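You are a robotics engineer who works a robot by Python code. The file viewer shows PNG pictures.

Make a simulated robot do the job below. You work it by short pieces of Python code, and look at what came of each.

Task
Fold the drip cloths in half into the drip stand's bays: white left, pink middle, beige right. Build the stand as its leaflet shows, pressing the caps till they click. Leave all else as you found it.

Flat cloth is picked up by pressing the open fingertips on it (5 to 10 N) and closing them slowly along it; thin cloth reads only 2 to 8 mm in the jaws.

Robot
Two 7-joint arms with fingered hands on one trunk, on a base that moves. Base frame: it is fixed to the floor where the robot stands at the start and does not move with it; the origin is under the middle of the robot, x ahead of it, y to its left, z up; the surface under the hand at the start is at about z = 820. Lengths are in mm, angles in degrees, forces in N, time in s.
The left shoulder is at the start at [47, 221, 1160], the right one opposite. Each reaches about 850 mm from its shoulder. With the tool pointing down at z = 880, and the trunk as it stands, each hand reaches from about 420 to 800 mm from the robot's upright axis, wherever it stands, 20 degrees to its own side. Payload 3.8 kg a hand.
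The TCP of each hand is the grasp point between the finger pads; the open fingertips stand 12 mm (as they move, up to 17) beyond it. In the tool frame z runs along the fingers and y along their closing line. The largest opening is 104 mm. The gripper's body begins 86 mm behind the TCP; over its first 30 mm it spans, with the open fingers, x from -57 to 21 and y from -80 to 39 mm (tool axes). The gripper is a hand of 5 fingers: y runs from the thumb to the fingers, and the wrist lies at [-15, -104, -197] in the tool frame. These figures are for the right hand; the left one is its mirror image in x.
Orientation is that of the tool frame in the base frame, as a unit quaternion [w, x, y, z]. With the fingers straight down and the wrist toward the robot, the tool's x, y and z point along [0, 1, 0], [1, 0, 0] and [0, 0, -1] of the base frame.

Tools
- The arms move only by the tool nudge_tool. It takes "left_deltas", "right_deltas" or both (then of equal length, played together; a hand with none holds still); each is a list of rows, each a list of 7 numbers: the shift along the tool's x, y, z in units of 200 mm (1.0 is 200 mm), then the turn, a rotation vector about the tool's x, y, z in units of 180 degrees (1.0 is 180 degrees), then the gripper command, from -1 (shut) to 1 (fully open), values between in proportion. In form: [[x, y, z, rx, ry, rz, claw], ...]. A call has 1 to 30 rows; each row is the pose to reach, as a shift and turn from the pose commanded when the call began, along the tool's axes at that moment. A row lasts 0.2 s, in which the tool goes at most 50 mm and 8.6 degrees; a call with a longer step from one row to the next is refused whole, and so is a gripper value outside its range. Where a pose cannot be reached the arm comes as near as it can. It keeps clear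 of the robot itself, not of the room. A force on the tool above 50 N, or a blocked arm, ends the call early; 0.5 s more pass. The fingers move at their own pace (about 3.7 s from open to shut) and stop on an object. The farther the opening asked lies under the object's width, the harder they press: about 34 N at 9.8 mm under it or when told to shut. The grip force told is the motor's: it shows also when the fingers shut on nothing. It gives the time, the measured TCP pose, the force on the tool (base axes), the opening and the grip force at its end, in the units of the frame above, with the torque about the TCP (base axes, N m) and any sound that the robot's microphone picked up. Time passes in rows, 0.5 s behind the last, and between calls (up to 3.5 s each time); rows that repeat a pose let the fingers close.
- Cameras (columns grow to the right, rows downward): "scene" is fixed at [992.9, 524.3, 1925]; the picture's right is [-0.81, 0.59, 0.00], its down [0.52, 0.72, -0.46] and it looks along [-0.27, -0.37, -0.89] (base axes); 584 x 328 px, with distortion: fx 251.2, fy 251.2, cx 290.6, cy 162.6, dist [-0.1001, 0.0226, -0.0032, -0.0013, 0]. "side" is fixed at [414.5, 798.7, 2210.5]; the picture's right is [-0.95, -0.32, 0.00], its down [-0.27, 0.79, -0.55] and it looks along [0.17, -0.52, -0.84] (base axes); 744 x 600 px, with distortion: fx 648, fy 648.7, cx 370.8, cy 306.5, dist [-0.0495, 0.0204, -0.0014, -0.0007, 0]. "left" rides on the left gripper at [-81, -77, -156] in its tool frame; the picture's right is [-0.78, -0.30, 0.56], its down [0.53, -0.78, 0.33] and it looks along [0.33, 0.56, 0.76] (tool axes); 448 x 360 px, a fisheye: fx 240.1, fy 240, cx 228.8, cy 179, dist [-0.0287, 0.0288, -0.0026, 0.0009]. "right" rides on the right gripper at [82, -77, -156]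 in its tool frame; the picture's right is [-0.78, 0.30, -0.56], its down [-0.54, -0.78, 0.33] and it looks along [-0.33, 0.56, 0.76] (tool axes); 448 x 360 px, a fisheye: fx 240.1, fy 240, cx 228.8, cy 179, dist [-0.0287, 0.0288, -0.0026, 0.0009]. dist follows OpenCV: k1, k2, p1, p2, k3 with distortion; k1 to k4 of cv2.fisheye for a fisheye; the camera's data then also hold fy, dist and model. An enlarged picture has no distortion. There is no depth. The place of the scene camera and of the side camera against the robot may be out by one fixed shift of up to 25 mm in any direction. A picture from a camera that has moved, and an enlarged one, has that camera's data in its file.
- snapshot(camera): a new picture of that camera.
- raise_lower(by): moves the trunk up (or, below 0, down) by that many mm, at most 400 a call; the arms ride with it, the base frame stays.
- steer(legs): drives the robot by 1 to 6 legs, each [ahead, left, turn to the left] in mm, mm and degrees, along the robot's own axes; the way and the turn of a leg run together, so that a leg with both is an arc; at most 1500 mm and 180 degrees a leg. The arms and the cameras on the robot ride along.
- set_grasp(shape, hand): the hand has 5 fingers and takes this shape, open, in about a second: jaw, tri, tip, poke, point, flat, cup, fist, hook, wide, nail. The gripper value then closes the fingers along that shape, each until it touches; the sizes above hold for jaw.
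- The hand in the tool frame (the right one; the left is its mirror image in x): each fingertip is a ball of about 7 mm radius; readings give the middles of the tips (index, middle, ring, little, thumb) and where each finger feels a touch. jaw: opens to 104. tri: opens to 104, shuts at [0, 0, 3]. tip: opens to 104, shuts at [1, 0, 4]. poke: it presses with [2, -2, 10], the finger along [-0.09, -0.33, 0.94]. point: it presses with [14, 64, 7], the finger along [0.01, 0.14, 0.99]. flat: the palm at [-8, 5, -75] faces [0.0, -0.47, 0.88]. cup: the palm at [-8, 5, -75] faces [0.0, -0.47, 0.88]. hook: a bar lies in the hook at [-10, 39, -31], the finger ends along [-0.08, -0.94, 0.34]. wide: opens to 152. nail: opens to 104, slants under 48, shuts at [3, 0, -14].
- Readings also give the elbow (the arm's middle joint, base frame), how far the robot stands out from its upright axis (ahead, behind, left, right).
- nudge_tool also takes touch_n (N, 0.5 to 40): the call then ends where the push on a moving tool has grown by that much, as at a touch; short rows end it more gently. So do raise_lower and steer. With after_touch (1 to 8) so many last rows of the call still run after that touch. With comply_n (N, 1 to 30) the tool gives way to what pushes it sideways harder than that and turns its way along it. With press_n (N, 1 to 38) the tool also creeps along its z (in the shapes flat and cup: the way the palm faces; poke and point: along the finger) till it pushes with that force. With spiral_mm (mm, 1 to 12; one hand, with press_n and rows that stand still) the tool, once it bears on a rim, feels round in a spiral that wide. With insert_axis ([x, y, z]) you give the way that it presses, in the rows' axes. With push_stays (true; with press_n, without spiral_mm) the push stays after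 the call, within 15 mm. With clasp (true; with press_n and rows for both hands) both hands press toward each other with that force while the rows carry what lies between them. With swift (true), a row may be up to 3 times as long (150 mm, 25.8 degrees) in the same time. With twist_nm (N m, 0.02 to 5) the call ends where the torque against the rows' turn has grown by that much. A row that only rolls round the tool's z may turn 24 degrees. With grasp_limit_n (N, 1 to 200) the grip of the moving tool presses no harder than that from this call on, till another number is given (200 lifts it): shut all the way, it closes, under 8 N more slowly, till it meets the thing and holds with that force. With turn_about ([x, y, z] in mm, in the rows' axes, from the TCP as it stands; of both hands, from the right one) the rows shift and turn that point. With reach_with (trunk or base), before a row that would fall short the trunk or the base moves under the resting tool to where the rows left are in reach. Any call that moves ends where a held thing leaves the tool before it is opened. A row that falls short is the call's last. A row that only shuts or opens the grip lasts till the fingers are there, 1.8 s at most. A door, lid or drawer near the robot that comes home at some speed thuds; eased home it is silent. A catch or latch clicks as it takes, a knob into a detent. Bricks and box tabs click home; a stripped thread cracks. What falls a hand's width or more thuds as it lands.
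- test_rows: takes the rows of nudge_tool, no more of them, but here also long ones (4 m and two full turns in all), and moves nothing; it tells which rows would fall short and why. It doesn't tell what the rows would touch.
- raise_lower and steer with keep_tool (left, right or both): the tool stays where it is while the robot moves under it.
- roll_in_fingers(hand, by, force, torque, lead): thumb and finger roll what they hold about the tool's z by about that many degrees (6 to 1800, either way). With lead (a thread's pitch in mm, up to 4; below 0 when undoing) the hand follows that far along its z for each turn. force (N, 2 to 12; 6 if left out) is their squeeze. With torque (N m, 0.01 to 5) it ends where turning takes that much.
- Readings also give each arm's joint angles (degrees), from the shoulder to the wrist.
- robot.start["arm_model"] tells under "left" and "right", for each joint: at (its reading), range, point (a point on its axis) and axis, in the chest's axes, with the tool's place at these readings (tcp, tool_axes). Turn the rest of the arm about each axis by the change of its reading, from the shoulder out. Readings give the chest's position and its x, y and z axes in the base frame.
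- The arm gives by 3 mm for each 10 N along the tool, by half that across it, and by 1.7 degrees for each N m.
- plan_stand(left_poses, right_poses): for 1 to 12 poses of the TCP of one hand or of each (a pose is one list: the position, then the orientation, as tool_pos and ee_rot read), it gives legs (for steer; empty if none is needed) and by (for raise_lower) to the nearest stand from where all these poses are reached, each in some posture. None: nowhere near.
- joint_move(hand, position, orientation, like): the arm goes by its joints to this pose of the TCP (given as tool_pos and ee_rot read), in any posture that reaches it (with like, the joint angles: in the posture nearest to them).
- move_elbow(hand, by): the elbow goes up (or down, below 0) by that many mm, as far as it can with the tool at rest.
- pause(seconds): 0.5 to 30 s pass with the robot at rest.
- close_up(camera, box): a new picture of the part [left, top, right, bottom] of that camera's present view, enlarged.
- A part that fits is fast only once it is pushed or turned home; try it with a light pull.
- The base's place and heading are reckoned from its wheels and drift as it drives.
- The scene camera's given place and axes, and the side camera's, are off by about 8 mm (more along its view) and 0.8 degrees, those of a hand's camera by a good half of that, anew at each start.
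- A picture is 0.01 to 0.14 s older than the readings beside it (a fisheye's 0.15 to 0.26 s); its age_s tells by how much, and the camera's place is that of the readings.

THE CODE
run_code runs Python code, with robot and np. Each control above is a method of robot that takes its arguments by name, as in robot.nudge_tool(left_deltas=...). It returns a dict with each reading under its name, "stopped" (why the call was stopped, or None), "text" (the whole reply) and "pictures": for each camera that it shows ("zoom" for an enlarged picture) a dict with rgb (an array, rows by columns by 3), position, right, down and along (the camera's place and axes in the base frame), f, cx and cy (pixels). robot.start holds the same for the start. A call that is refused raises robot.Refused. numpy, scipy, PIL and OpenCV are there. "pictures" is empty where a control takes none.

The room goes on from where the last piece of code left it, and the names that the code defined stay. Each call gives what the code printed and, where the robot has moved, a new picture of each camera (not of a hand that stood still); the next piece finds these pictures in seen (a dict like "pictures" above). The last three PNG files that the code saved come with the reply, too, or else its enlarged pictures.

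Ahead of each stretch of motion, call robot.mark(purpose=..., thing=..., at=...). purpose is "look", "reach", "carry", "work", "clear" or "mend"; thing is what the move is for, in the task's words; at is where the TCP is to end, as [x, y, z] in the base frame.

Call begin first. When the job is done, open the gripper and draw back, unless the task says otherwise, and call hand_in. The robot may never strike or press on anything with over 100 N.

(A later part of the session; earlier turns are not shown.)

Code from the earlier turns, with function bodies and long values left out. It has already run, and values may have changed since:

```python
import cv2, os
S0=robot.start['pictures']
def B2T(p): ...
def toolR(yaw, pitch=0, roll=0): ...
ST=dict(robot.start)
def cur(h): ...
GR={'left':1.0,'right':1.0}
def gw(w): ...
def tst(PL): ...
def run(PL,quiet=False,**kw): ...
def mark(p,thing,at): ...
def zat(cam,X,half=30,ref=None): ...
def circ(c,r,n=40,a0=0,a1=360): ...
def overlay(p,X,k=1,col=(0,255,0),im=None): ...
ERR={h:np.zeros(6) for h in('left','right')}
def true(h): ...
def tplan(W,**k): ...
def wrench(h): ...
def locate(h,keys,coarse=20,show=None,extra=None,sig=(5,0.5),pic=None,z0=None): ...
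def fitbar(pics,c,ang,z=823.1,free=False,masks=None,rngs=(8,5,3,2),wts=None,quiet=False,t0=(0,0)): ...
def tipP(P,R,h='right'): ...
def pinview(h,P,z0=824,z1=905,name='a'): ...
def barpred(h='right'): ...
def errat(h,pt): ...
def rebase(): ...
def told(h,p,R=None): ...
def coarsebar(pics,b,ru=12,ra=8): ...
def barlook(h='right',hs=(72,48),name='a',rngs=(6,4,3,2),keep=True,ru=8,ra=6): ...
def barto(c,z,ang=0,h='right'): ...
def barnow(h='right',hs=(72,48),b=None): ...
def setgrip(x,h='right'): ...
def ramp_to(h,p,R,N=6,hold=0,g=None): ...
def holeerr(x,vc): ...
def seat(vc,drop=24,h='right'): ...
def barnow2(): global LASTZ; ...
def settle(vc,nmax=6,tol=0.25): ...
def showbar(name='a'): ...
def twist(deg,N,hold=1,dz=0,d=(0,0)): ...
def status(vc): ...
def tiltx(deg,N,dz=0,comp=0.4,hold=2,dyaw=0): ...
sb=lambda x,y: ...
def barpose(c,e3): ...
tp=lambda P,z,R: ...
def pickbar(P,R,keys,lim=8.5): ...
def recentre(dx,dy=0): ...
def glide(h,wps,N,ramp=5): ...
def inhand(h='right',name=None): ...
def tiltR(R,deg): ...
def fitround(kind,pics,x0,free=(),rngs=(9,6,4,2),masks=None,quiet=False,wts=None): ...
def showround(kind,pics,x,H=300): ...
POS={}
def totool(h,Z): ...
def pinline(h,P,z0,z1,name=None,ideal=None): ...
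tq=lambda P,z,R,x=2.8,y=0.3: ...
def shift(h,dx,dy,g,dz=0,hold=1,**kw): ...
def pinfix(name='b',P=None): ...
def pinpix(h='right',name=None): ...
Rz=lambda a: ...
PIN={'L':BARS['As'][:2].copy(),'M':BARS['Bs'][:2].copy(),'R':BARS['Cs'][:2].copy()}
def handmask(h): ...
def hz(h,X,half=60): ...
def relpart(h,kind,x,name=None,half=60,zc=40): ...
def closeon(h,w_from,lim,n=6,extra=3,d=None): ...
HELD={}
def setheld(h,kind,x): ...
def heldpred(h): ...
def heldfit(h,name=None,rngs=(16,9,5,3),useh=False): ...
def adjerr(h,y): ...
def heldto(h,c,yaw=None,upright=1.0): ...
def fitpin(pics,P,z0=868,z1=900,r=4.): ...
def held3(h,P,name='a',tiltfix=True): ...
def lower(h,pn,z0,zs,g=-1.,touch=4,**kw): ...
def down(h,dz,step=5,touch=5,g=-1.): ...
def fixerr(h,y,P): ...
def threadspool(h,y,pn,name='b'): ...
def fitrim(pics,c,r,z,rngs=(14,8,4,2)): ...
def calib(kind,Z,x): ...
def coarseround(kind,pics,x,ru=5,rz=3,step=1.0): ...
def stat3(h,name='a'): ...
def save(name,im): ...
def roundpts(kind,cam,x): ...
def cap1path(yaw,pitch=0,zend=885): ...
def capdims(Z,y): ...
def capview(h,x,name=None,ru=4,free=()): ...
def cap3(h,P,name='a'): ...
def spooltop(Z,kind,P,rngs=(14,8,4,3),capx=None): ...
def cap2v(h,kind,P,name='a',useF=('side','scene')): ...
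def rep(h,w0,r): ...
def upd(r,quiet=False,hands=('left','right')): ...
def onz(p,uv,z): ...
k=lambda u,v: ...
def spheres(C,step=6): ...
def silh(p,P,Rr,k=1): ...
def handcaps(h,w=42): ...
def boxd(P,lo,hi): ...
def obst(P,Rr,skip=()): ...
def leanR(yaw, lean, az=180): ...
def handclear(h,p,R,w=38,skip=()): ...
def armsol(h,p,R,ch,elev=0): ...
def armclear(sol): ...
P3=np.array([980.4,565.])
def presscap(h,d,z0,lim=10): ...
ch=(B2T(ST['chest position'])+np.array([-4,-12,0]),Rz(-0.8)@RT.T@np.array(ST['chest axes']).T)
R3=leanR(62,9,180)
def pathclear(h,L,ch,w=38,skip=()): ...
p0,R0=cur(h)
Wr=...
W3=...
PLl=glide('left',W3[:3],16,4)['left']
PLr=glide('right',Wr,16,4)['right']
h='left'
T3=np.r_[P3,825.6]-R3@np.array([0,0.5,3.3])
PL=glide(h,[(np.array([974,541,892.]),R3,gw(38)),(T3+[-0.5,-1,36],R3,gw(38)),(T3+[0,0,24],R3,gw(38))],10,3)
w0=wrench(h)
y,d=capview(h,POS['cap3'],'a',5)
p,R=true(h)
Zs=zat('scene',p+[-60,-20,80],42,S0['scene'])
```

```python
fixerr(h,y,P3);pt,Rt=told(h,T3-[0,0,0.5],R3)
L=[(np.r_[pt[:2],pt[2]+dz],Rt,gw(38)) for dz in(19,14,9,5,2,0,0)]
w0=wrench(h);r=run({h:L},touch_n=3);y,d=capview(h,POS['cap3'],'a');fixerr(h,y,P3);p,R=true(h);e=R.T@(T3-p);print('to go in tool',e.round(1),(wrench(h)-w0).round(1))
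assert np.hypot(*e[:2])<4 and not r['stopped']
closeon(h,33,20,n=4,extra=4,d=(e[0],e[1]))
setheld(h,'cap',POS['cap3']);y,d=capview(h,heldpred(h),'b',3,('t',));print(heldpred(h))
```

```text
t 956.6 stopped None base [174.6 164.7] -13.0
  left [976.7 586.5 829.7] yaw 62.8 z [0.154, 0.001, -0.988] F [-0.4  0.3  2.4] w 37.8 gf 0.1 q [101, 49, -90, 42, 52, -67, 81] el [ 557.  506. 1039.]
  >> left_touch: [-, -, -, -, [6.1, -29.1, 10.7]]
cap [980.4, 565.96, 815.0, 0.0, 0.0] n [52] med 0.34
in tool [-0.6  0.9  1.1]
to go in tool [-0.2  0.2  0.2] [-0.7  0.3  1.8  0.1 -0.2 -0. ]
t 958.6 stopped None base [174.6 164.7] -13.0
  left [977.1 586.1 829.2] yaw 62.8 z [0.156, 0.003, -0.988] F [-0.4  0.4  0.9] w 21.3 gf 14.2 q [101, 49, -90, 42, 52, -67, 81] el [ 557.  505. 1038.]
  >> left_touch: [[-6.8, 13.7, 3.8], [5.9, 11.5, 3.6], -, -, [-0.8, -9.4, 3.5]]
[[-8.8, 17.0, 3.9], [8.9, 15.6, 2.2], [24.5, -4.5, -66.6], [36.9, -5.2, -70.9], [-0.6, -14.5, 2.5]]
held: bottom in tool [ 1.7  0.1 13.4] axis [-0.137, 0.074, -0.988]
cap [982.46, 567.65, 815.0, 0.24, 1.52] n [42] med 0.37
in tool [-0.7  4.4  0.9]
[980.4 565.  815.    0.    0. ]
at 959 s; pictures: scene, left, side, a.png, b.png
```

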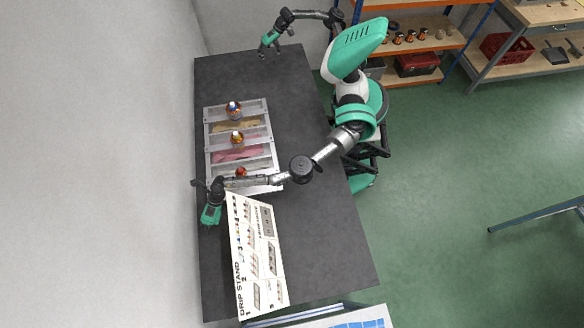

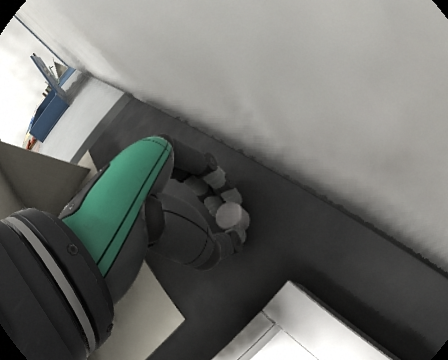

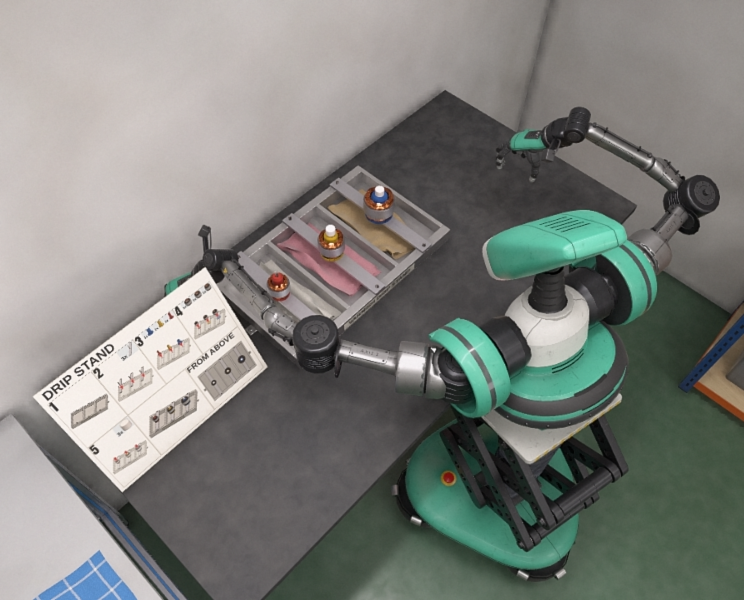

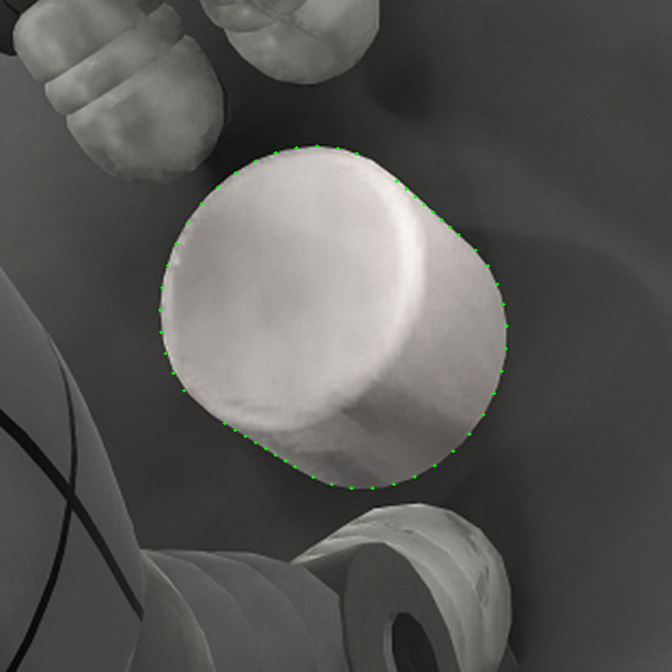

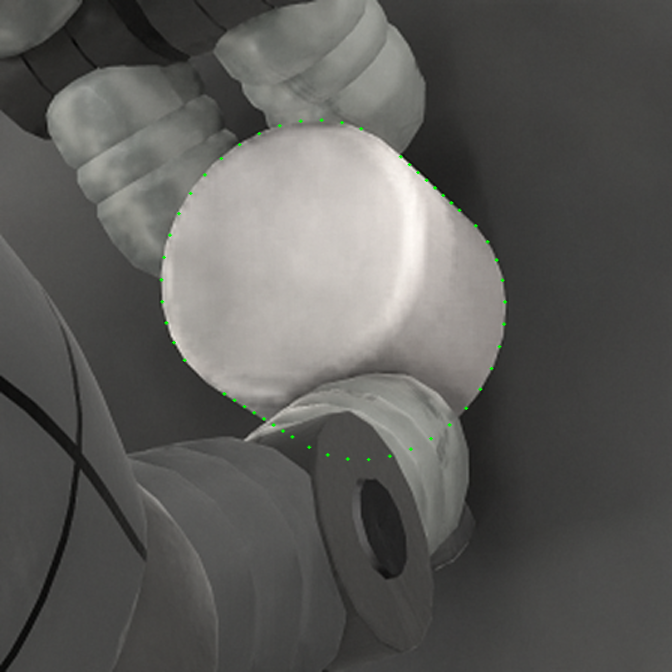

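```python
setheld(h,'cap',np.r_[y[:2],815.5,y[3:]*0.5]);HELD[h]['p'][2]-=0.5
pf,Rf=heldto(h,np.r_[PIN['L'],962],38,upright=1.0);p,R=true(h)
mid=lambda yaw:Rz(yaw-38)@Rf
W=[(p+[-1,-3,34],R,-1.),(np.array([974,541,892.]),R,-1.),(np.array([955,486,932.]),mid(60),-1.),(np.array([897,428,978.]),mid(50),-1.),(np.array([835,399,990.]),mid(41),-1.),(pf,Rf,-1.)]
PL=glide(h,W,20,5);PL[h]+=[PL[h][-1]];pathclear(h,PL[h],ch,20,skip=('L',))
if tst(PL):
    mark('carry','last white cap to the left pin',np.r_[PIN['L'],953]);r=run(PL);locate(h,['tray','bars'],8,z0=-1.5);yh,s,out=cap2v(h,'red',PIN['L'])
```

```text
held: bottom in tool [ 1.   3.5 13.2] axis [-0.145, 0.063, -0.987]
{'wall': (28, [980.0, 564.0, 837.0]), 'leaf': (31, [979.0, 561.0, 865.0]), 'strut': (42, [980.0, 564.0, 830.0]), 'tray': (25, [980.0, 564.0, 830.0]), 'arm_leaf': (35, [980.0, 564.0, 830.0]), '618-D': (17, [980.0, 564.0, 830.0]), 'jm': (24, [801.0, 391.0, 974.0])}
test 21 rows: every row is in reach
t 963.1 stopped None base [174.6 164.7] -13.0
  left [800.7 411.3 975.3] yaw 38.5 z [0.138, -0.076, -0.988] F [-0.5 -0.  -0.8] w 18.4 gf 13.5 q [116, 75, -85, 112, 59, -94, 86] el [ 463.  603. 1078.]
  >> left_touch: [[-6.9, 11.3, 4.2], [6.9, 11.0, 3.8], -, -, [-1.1, -9.4, 3.4]]
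left err [ -1.2 -19.9  -1.8] [-0.3, -0.14, -0.64] pts 436 / 483 med px 0.25 true [799.5 391.4 973.5]
cap [802.98, 391.93, 961.04, -2.5, 3.75] n [41] med 0.57
spool top seen at [805.  392.1] 27 0.58
cap [801.39, 391.35, 961.04, -2.5, 3.75] n [13] med 1.28
cap [803.36, 392.09, 961.04, -2.5, 3.75] n [24] med 1.26
  pred [803.4, 393.3, 961.0, -0.1, -0.4] hand off [-2.  -0.1] fixed off [[-3.6, -1.5], [-1.6, -0.7]]
at 963 s; pictures: scene, left, side, a.png
```

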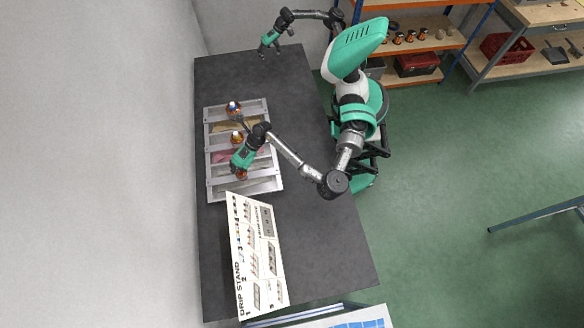

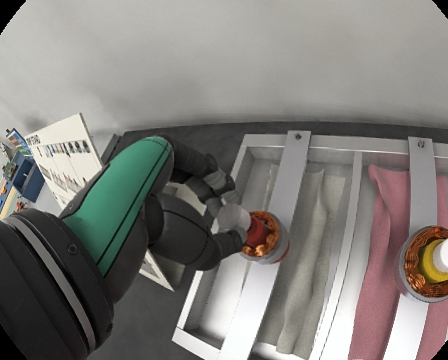

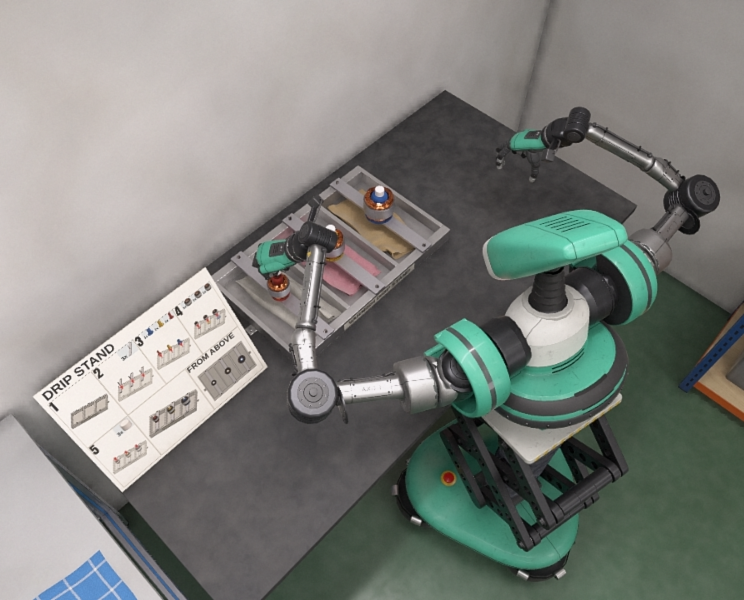

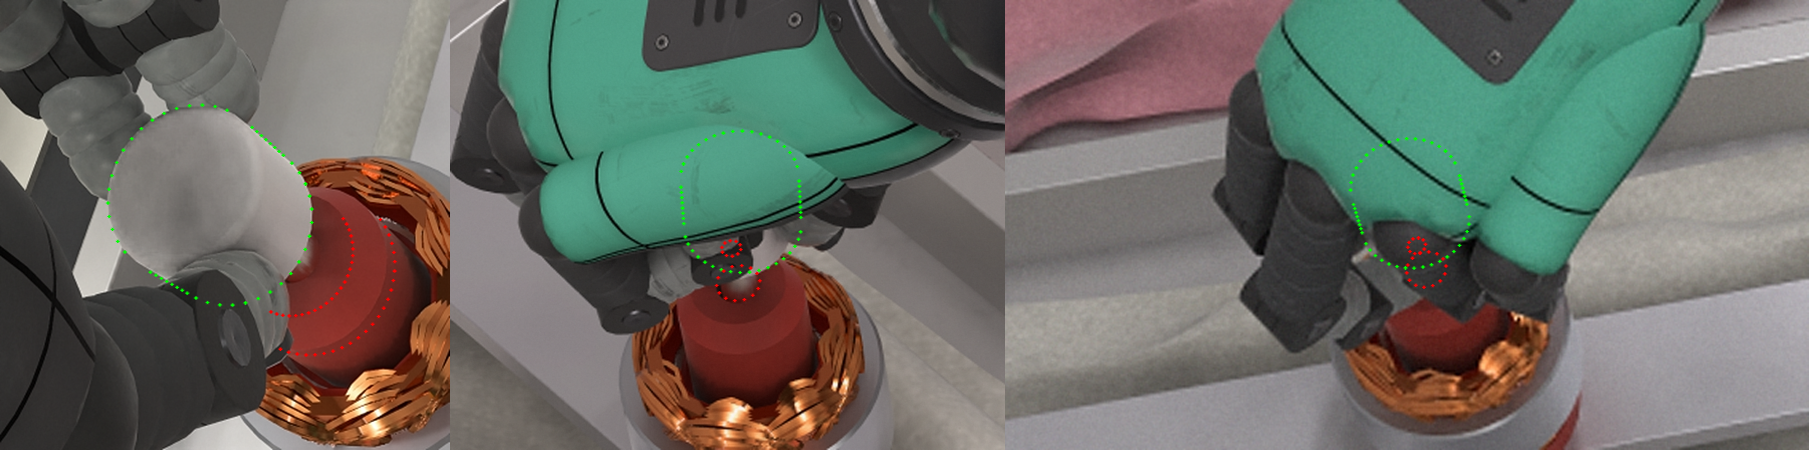

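```python
PLt=np.array([805.1,392.7]);ERR[h][:2]+=PLt-s-np.array([0.3,-0.6])*0;yy=np.r_[PLt+(yh[:2]-s),yh[2],yh[3:]*0.85];setheld(h,'cap',yy)
p1,R1_=heldto(h,np.r_[PLt+[0.2,-0.5],954.5]);run({h:ramp_to(h,p1,R1_,4,1)},quiet=True);yh,s,out=cap2v(h,'red',PLt,useF=('side',))
Z=hz(h,heldpred(h)[:3],30);save('b',overlay(Z,np.vstack([roundpts('cap',Z['position'],yh)[0],circ((*s,938.5),9.5,24)[0],circ((*s,938.5),4.5,14)[0]]),2))
```

```text
held: bottom in tool [ 0.2  2.3 12.8] axis [-0.172, -0.003, -0.985]
cap [805.42, 391.86, 954.71, 0.04, -1.14] n [41] med 0.36
spool top seen at [804.9 392.8] 24 0.37
cap [804.49, 393.55, 954.71, 0.04, -1.14] n [12] med 0.21
  pred [805.6, 391.9, 954.7, -0.0, 0.0] hand off [ 0.6 -1. ] fixed off [[-0.6, 0.8]]
at 964 s; pictures: scene, left, side, a.png, b.png
```

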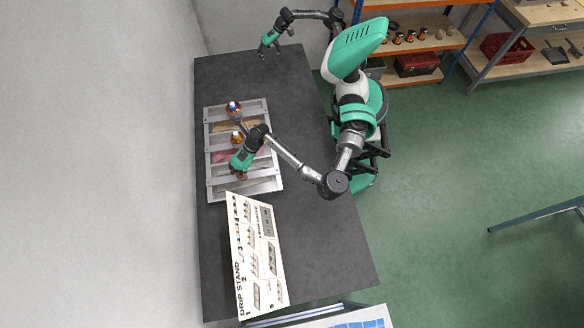

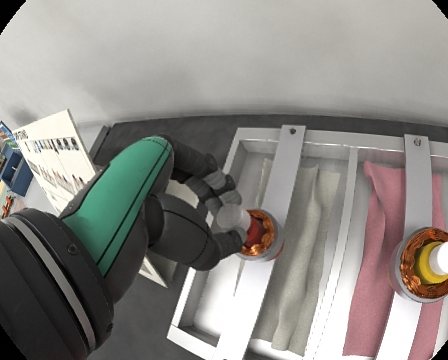

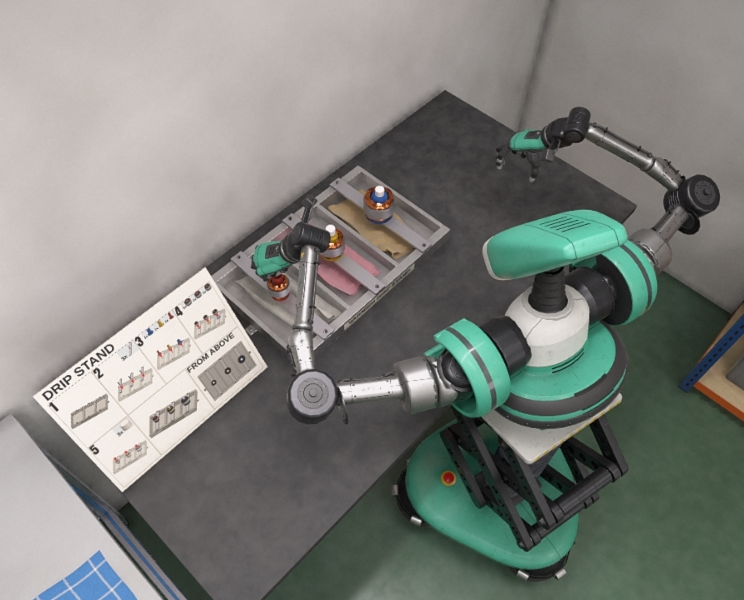

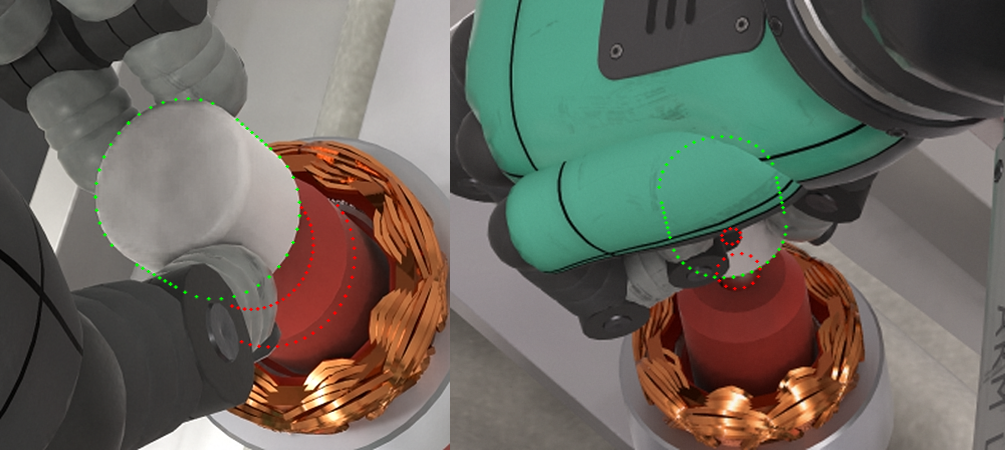

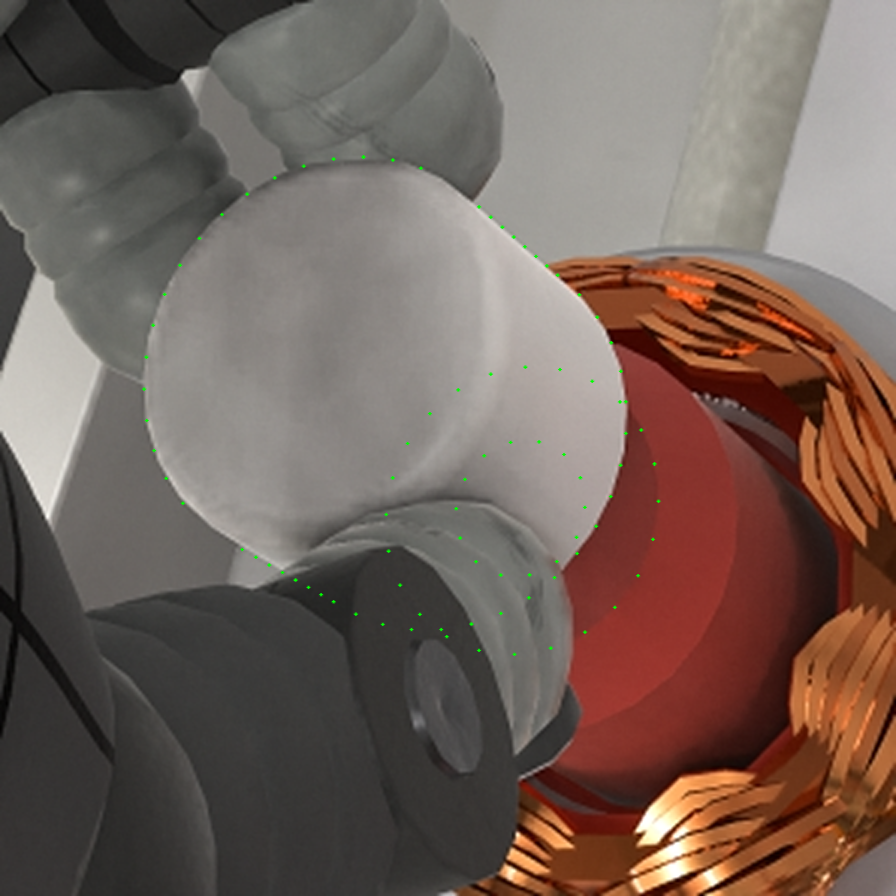

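```python
mark('work','last white cap on the left pin',np.r_[PIN['L'],952])
r,wc0=presscap(h,(-0.1,0.1),954.7);yh,s,out=cap2v(h,'red',PLt,useF=('side',))
```

```text
HEARD 967.3 snap
967.3 stopped in row 12 (left hand): the force on the tool changed by as much as was asked; the commanded pose now lies on the row's line, as far along as the tool got | dF [-2.6 -1.1  2.4] bottom [804.9 391.8 942.5] w 17.5 19.7 ['heard: snap']
cap [804.71, 392.33, 942.53, -0.12, 1.26] n [44] med 0.19
spool top seen at [804.9 391.3] 18 1.38
cap [804.08, 394.58, 942.53, -0.12, 1.26] n [15] med 1.63
  pred [804.9, 391.8, 942.5, -0.3, -0.0] hand off [-0.2  1. ] fixed off [[-1.0, 1.9]]
at 967 s; pictures: scene, left, side, a.png
```

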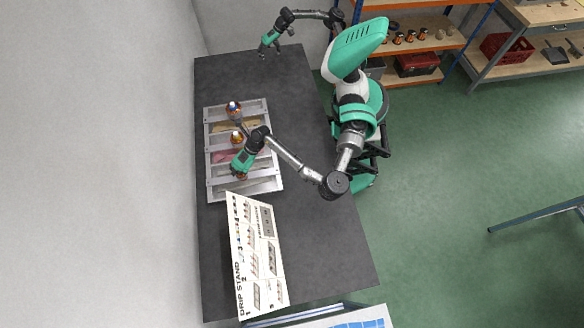

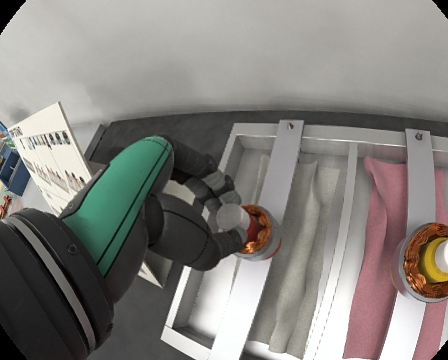

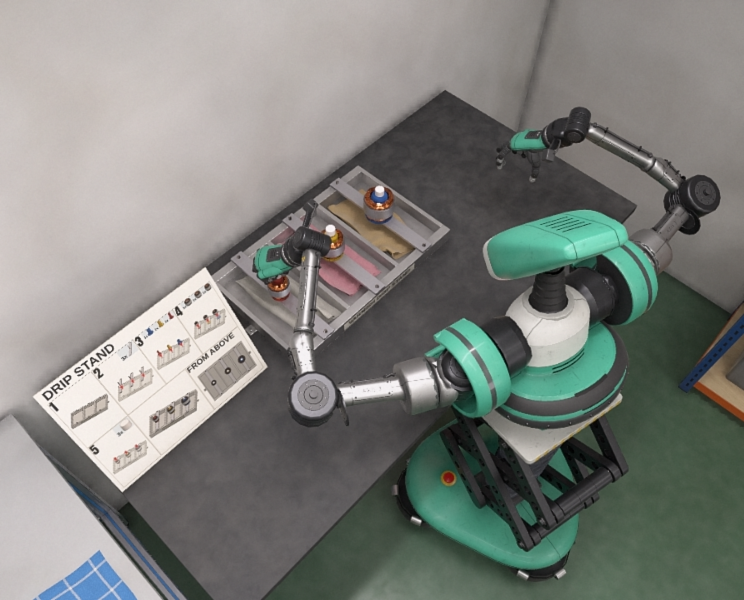

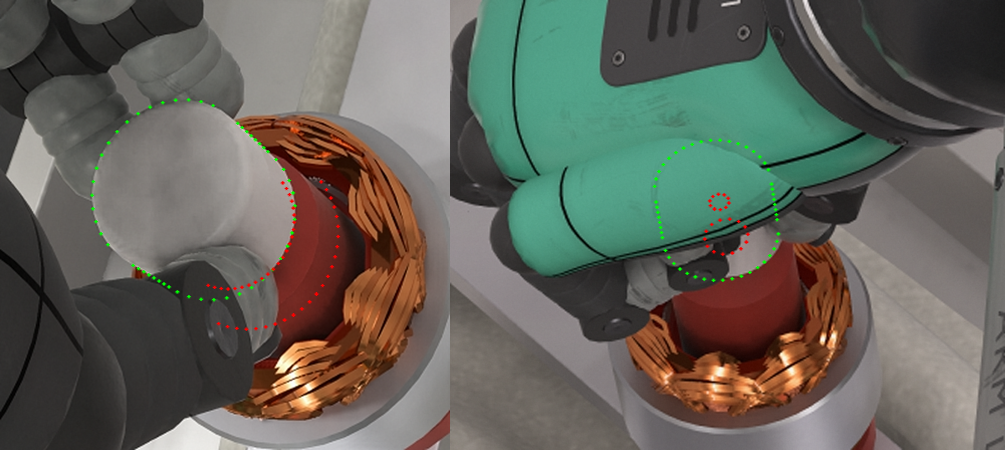

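```python
p0,R0=cur(h);L=[(p0+[0,0,z],R0,-1.) for z in (1.5,3,4,4,4)]
r=run({h:L},quiet=True);rep(h,wc0,r)
```

```text
968.7 None | dF [-2.5  0.2 -3.2] bottom [805.4 391.8 943.4] w 17.9 19.8 ['left_mean force: [-1.16, 0.62, -2.96]', 'right_mean force: [0.31, -0.91, 0.0]']
at 969 s; pictures: scene, side
```

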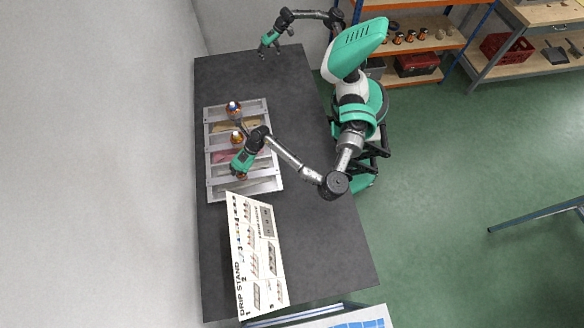

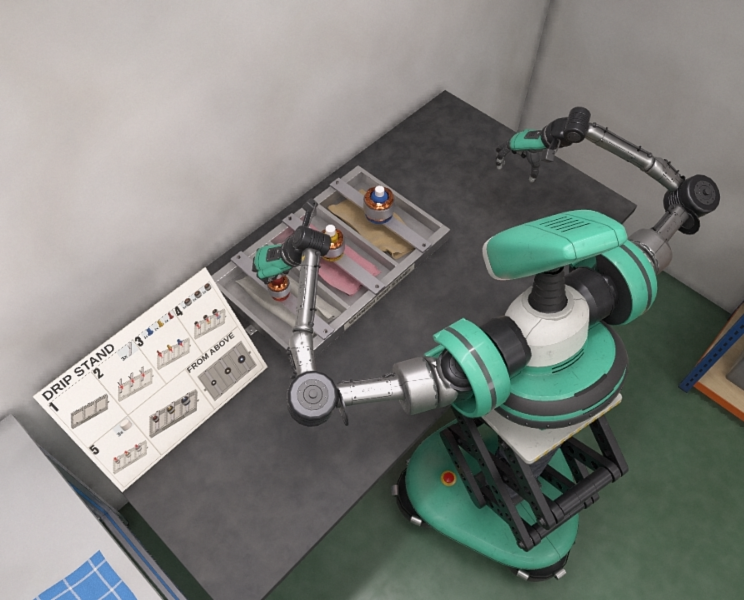

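```python
p,R=true(h);p0,R0=cur(h)
mark('clear','last white cap',[590,600,1005])
r=run({h:[(p0+[0,0,-2],R0,-1.),(p0+[0,0,-2],R0,gw(28)),(p0+[0,0,-2],R0,gw(38)),(p0+[0,0,-1],R0,gw(42))]},quiet=True);print(ST['left_grip_width'])
assert ST['left_grip_width']>30
W=[(p+[-2,0,42],R,gw(46)),(np.array([745,420,1008.]),toolR(25),gw(60)),(np.array([665,495,1008.]),toolR(12),gw(80)),(np.array([590,600,1005.]),toolR(0),1.)]
PL=glide(h,W,14,3);pr=cur('right');PL['right']=[(*pr,float(g)) for g in np.linspace(GR['right'],1,14)];pathclear(h,PL[h][3:],ch,80,skip=('L',))
if tst(PL):
    r=run(PL)
    X=np.array([804,213,880.]);za=zat('side',X,135,S0['side']);zb=zat('scene',X,100,S0['scene']);save('a',cv2.resize(za['rgb'],None,fx=2,fy=2,interpolation=cv2.INTER_CUBIC));save('b',cv2.resize(zb['rgb'],None,fx=2.5,fy=2.5,interpolation=cv2.INTER_CUBIC))
    rows=[]
    for k,kind in zip('LMR',('small','medium','large')):
        X=np.r_[PIN[k],915];F=[zat('side',X,32,S0['side']),zat('scene',X,26,S0['scene'])]
        Fc=[zat('side',np.r_[PIN[k],948],16,S0['side']),zat('scene',np.r_[PIN[k],948],12,S0['scene'])];yc=fitround('cap',Fc,np.r_[PIN[k],940.7],free=('z',),rngs=(8,5,3))
        Xc=np.r_[PIN[k],864.6];fitbar([zat('side',Xc,72,S0['side']),zat('scene',Xc,48,S0['scene'])],PIN[k],0,864.6,free=True,rngs=(4,3,2))
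        rows.append(np.hstack([cv2.resize(f['rgb'],(int(f['rgb'].shape[1]*380/f['rgb'].shape[0]),380)) for f in F]))
    save('c',np.vstack(rows))
```

```text
41.8
{'jm': (1, [746.0, 419.0, 1008.0])}
test 14 rows: every row is in reach
t 973.9 stopped None base [174.6 164.7] -13.0
  left [ 587.7  616.3 1008.9] yaw 0.9 z [-0.002, 0.004, -1.0] F [-0.1 -0.4 -0.1] w 95.8 gf 0.1 q [130, 126, -74, 121, 91, -92, 7] el [227. 638. 999.]
  right [ 582.  -211.5 1001.5] yaw 10.8 z [-0.002, -0.008, -1.0] F [ 1.  -0.7  0. ] w 103.0 gf 0.1 q [129, 82, -89, 121, 95, -74, 17] el [ 200. -364. 1081.]
cap [805.02, 392.43, 940.66, -0.0, 0.0] n [48, 52] med 0.38
bar [804.91, 393.01, 0.02, 864.93, -0.09, 1.88] n [113, 143] med 0.2
cap [804.07, 212.73, 940.72, 0.0, 0.0] n [52, 52] med 0.5
bar [803.9, 213.26, 0.16, 864.44, -0.24, 0.97] n [131, 139] med 0.23
cap [804.66, 32.5, 940.97, -0.0, -0.0] n [52, 52] med 0.49
bar [804.44, 33.1, 0.2, 864.57, -0.19, 0.28] n [125, 118] med 0.17
at 986 s; pictures: scene, right, left, side, a.png, b.png, c.png
```

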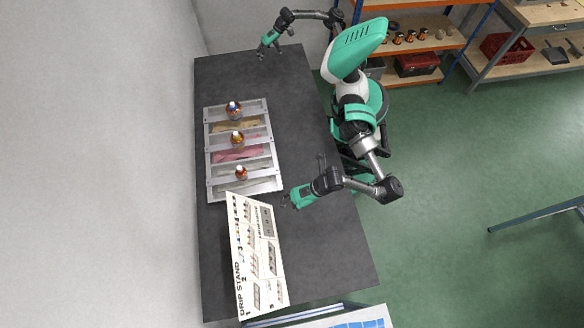

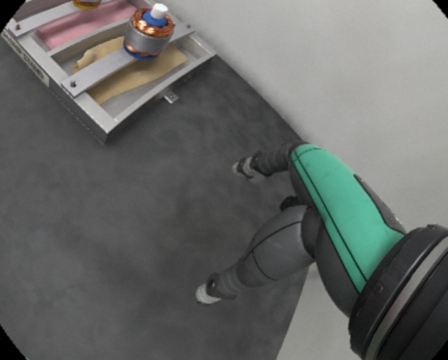

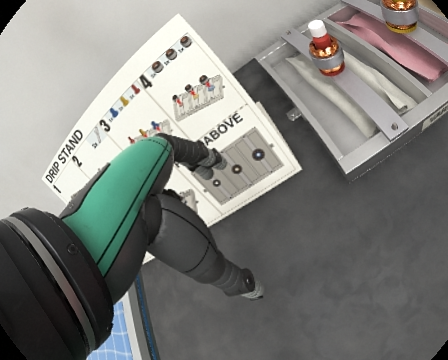

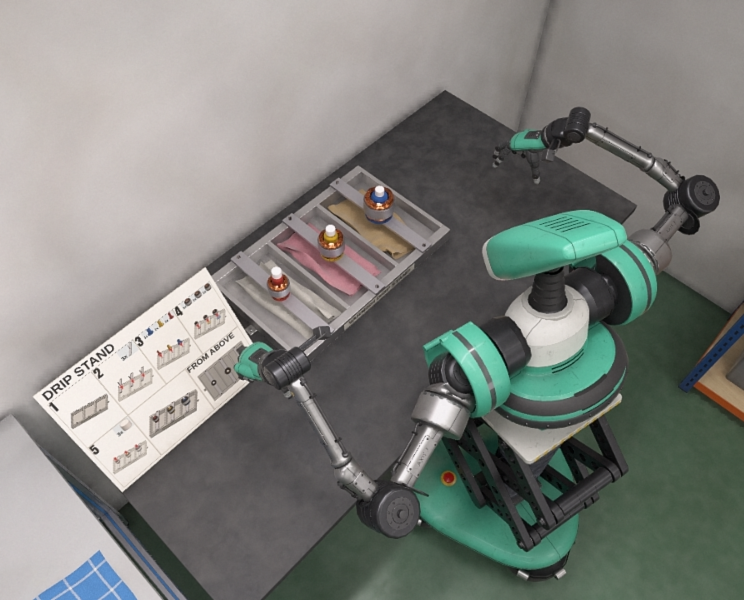

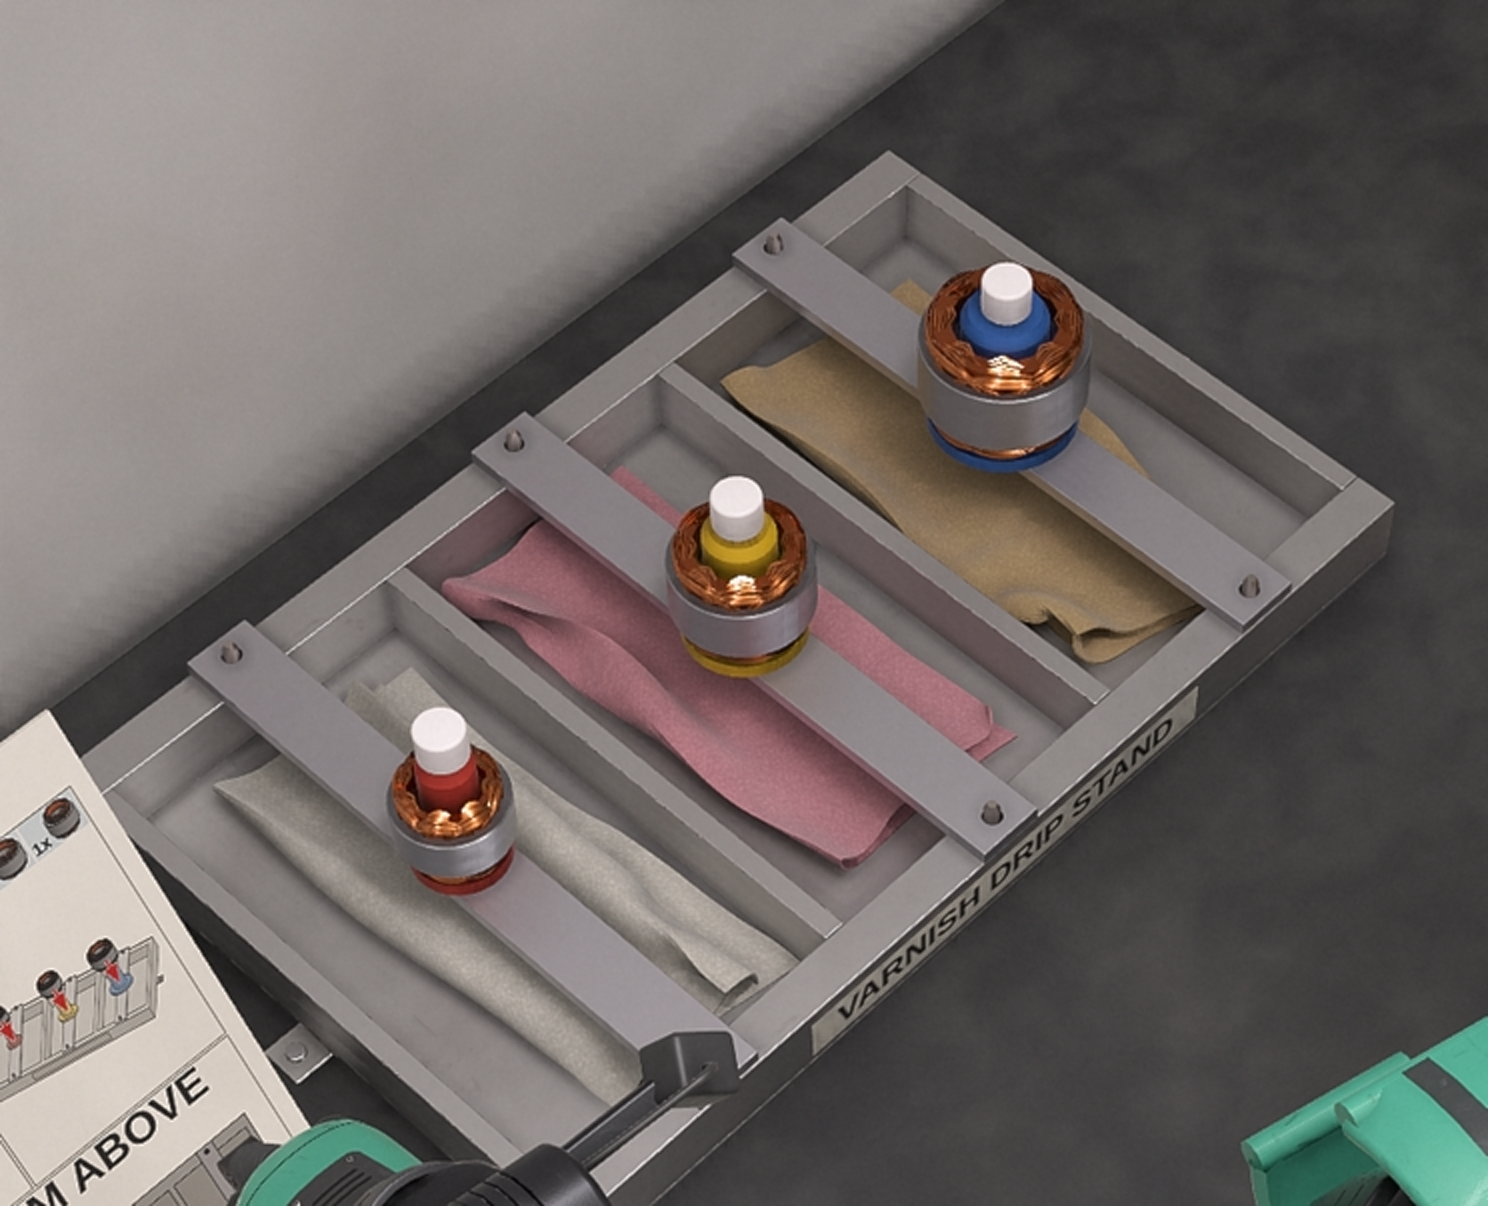

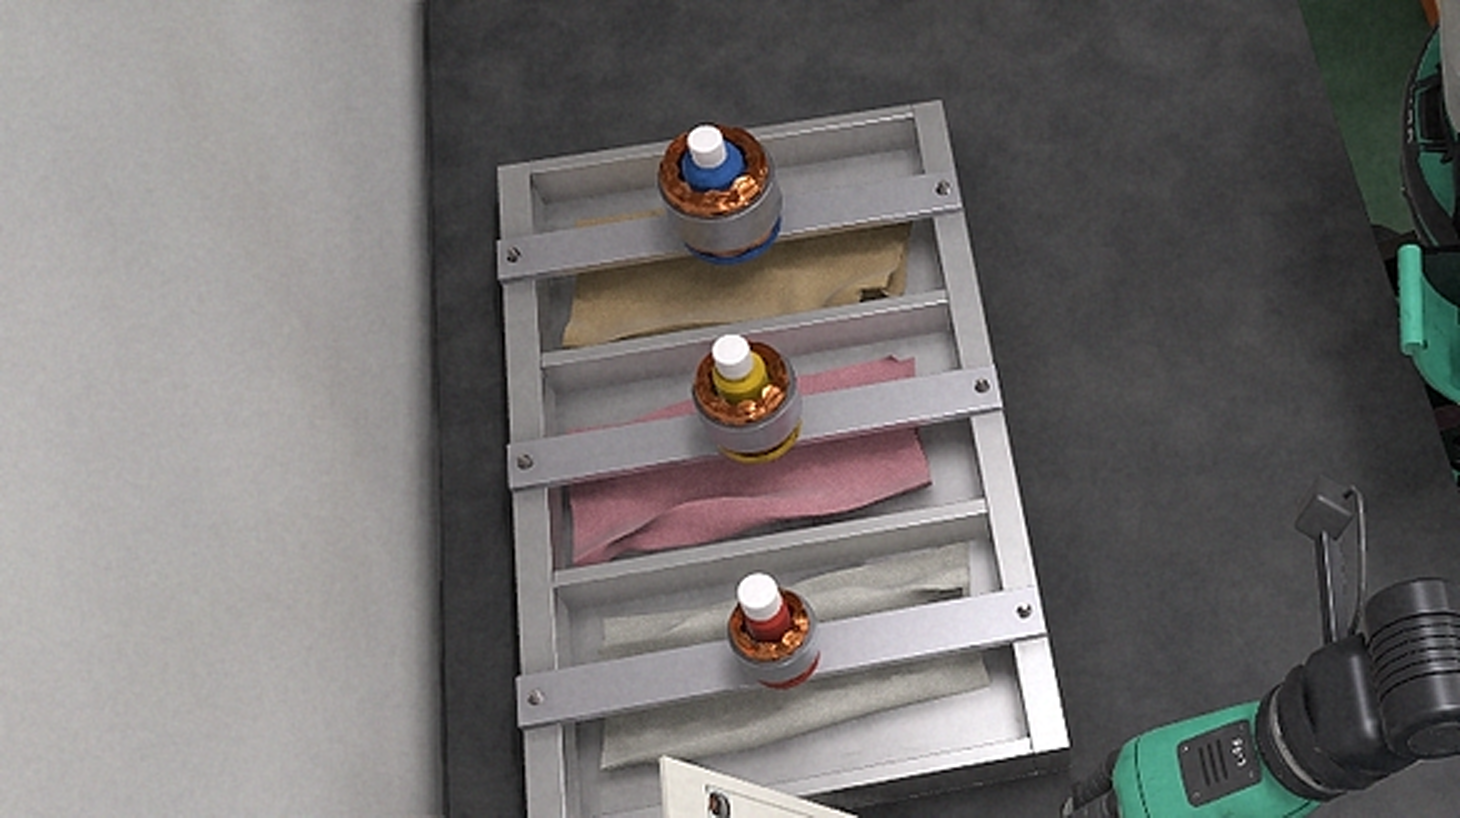

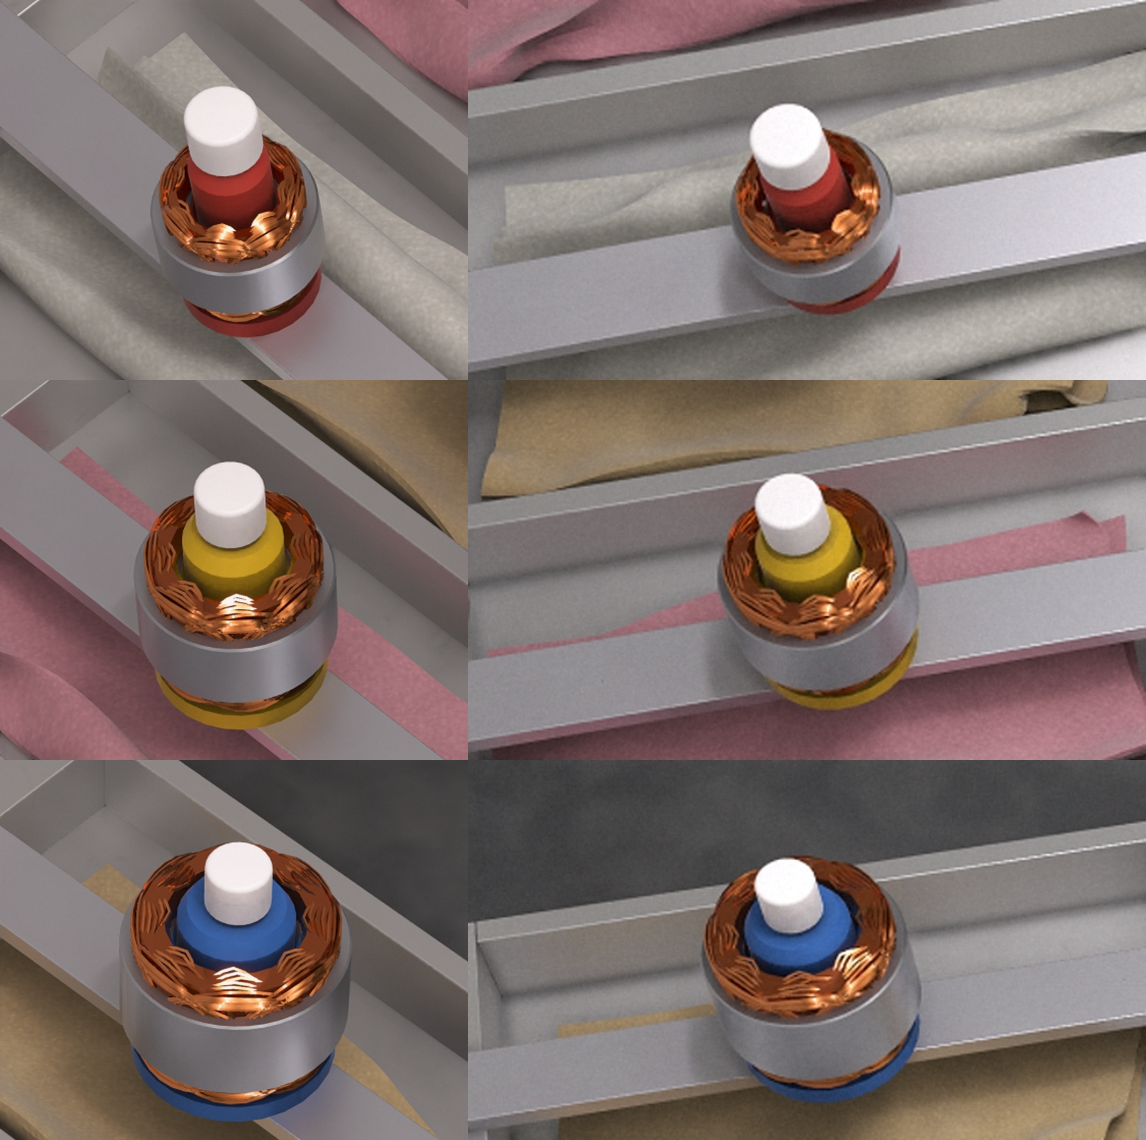

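```python
rows=[]
for cam in('side','scene'):
    a=robot.start['pictures'][cam]['rgb'];b=robot.snapshot(camera=cam)['pictures'][cam]['rgb'];k=900/a.shape[1];rows.append(np.hstack([cv2.resize(i,(900,int(a.shape[0]*k))) for i in(a,b)]))
save('a',np.vstack(rows)); print(ST['left_grip_width'], ST['right_grip_width'])
```

```text
95.8 103.0
at 988 s; pictures: a.png
```

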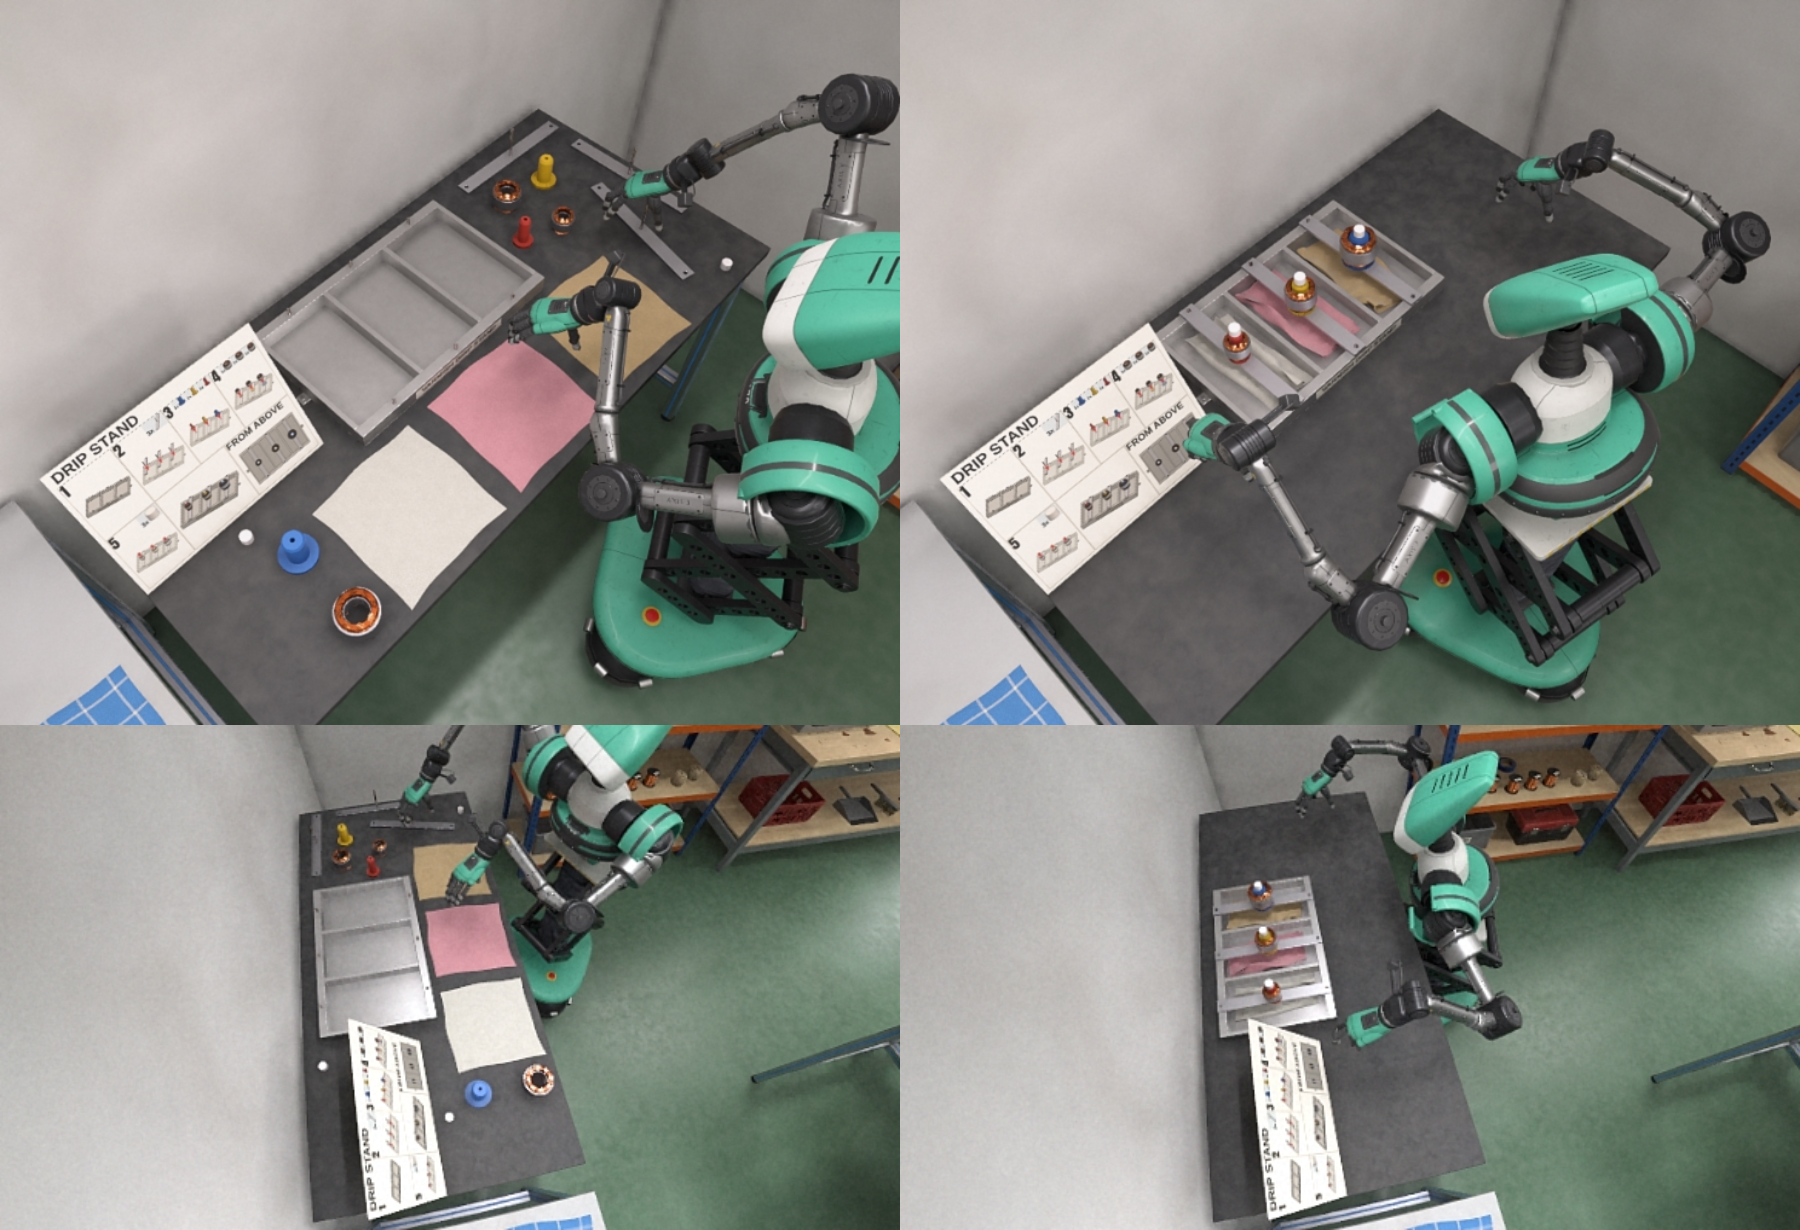

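Request:
hand_in()

```text
Handed in.
```

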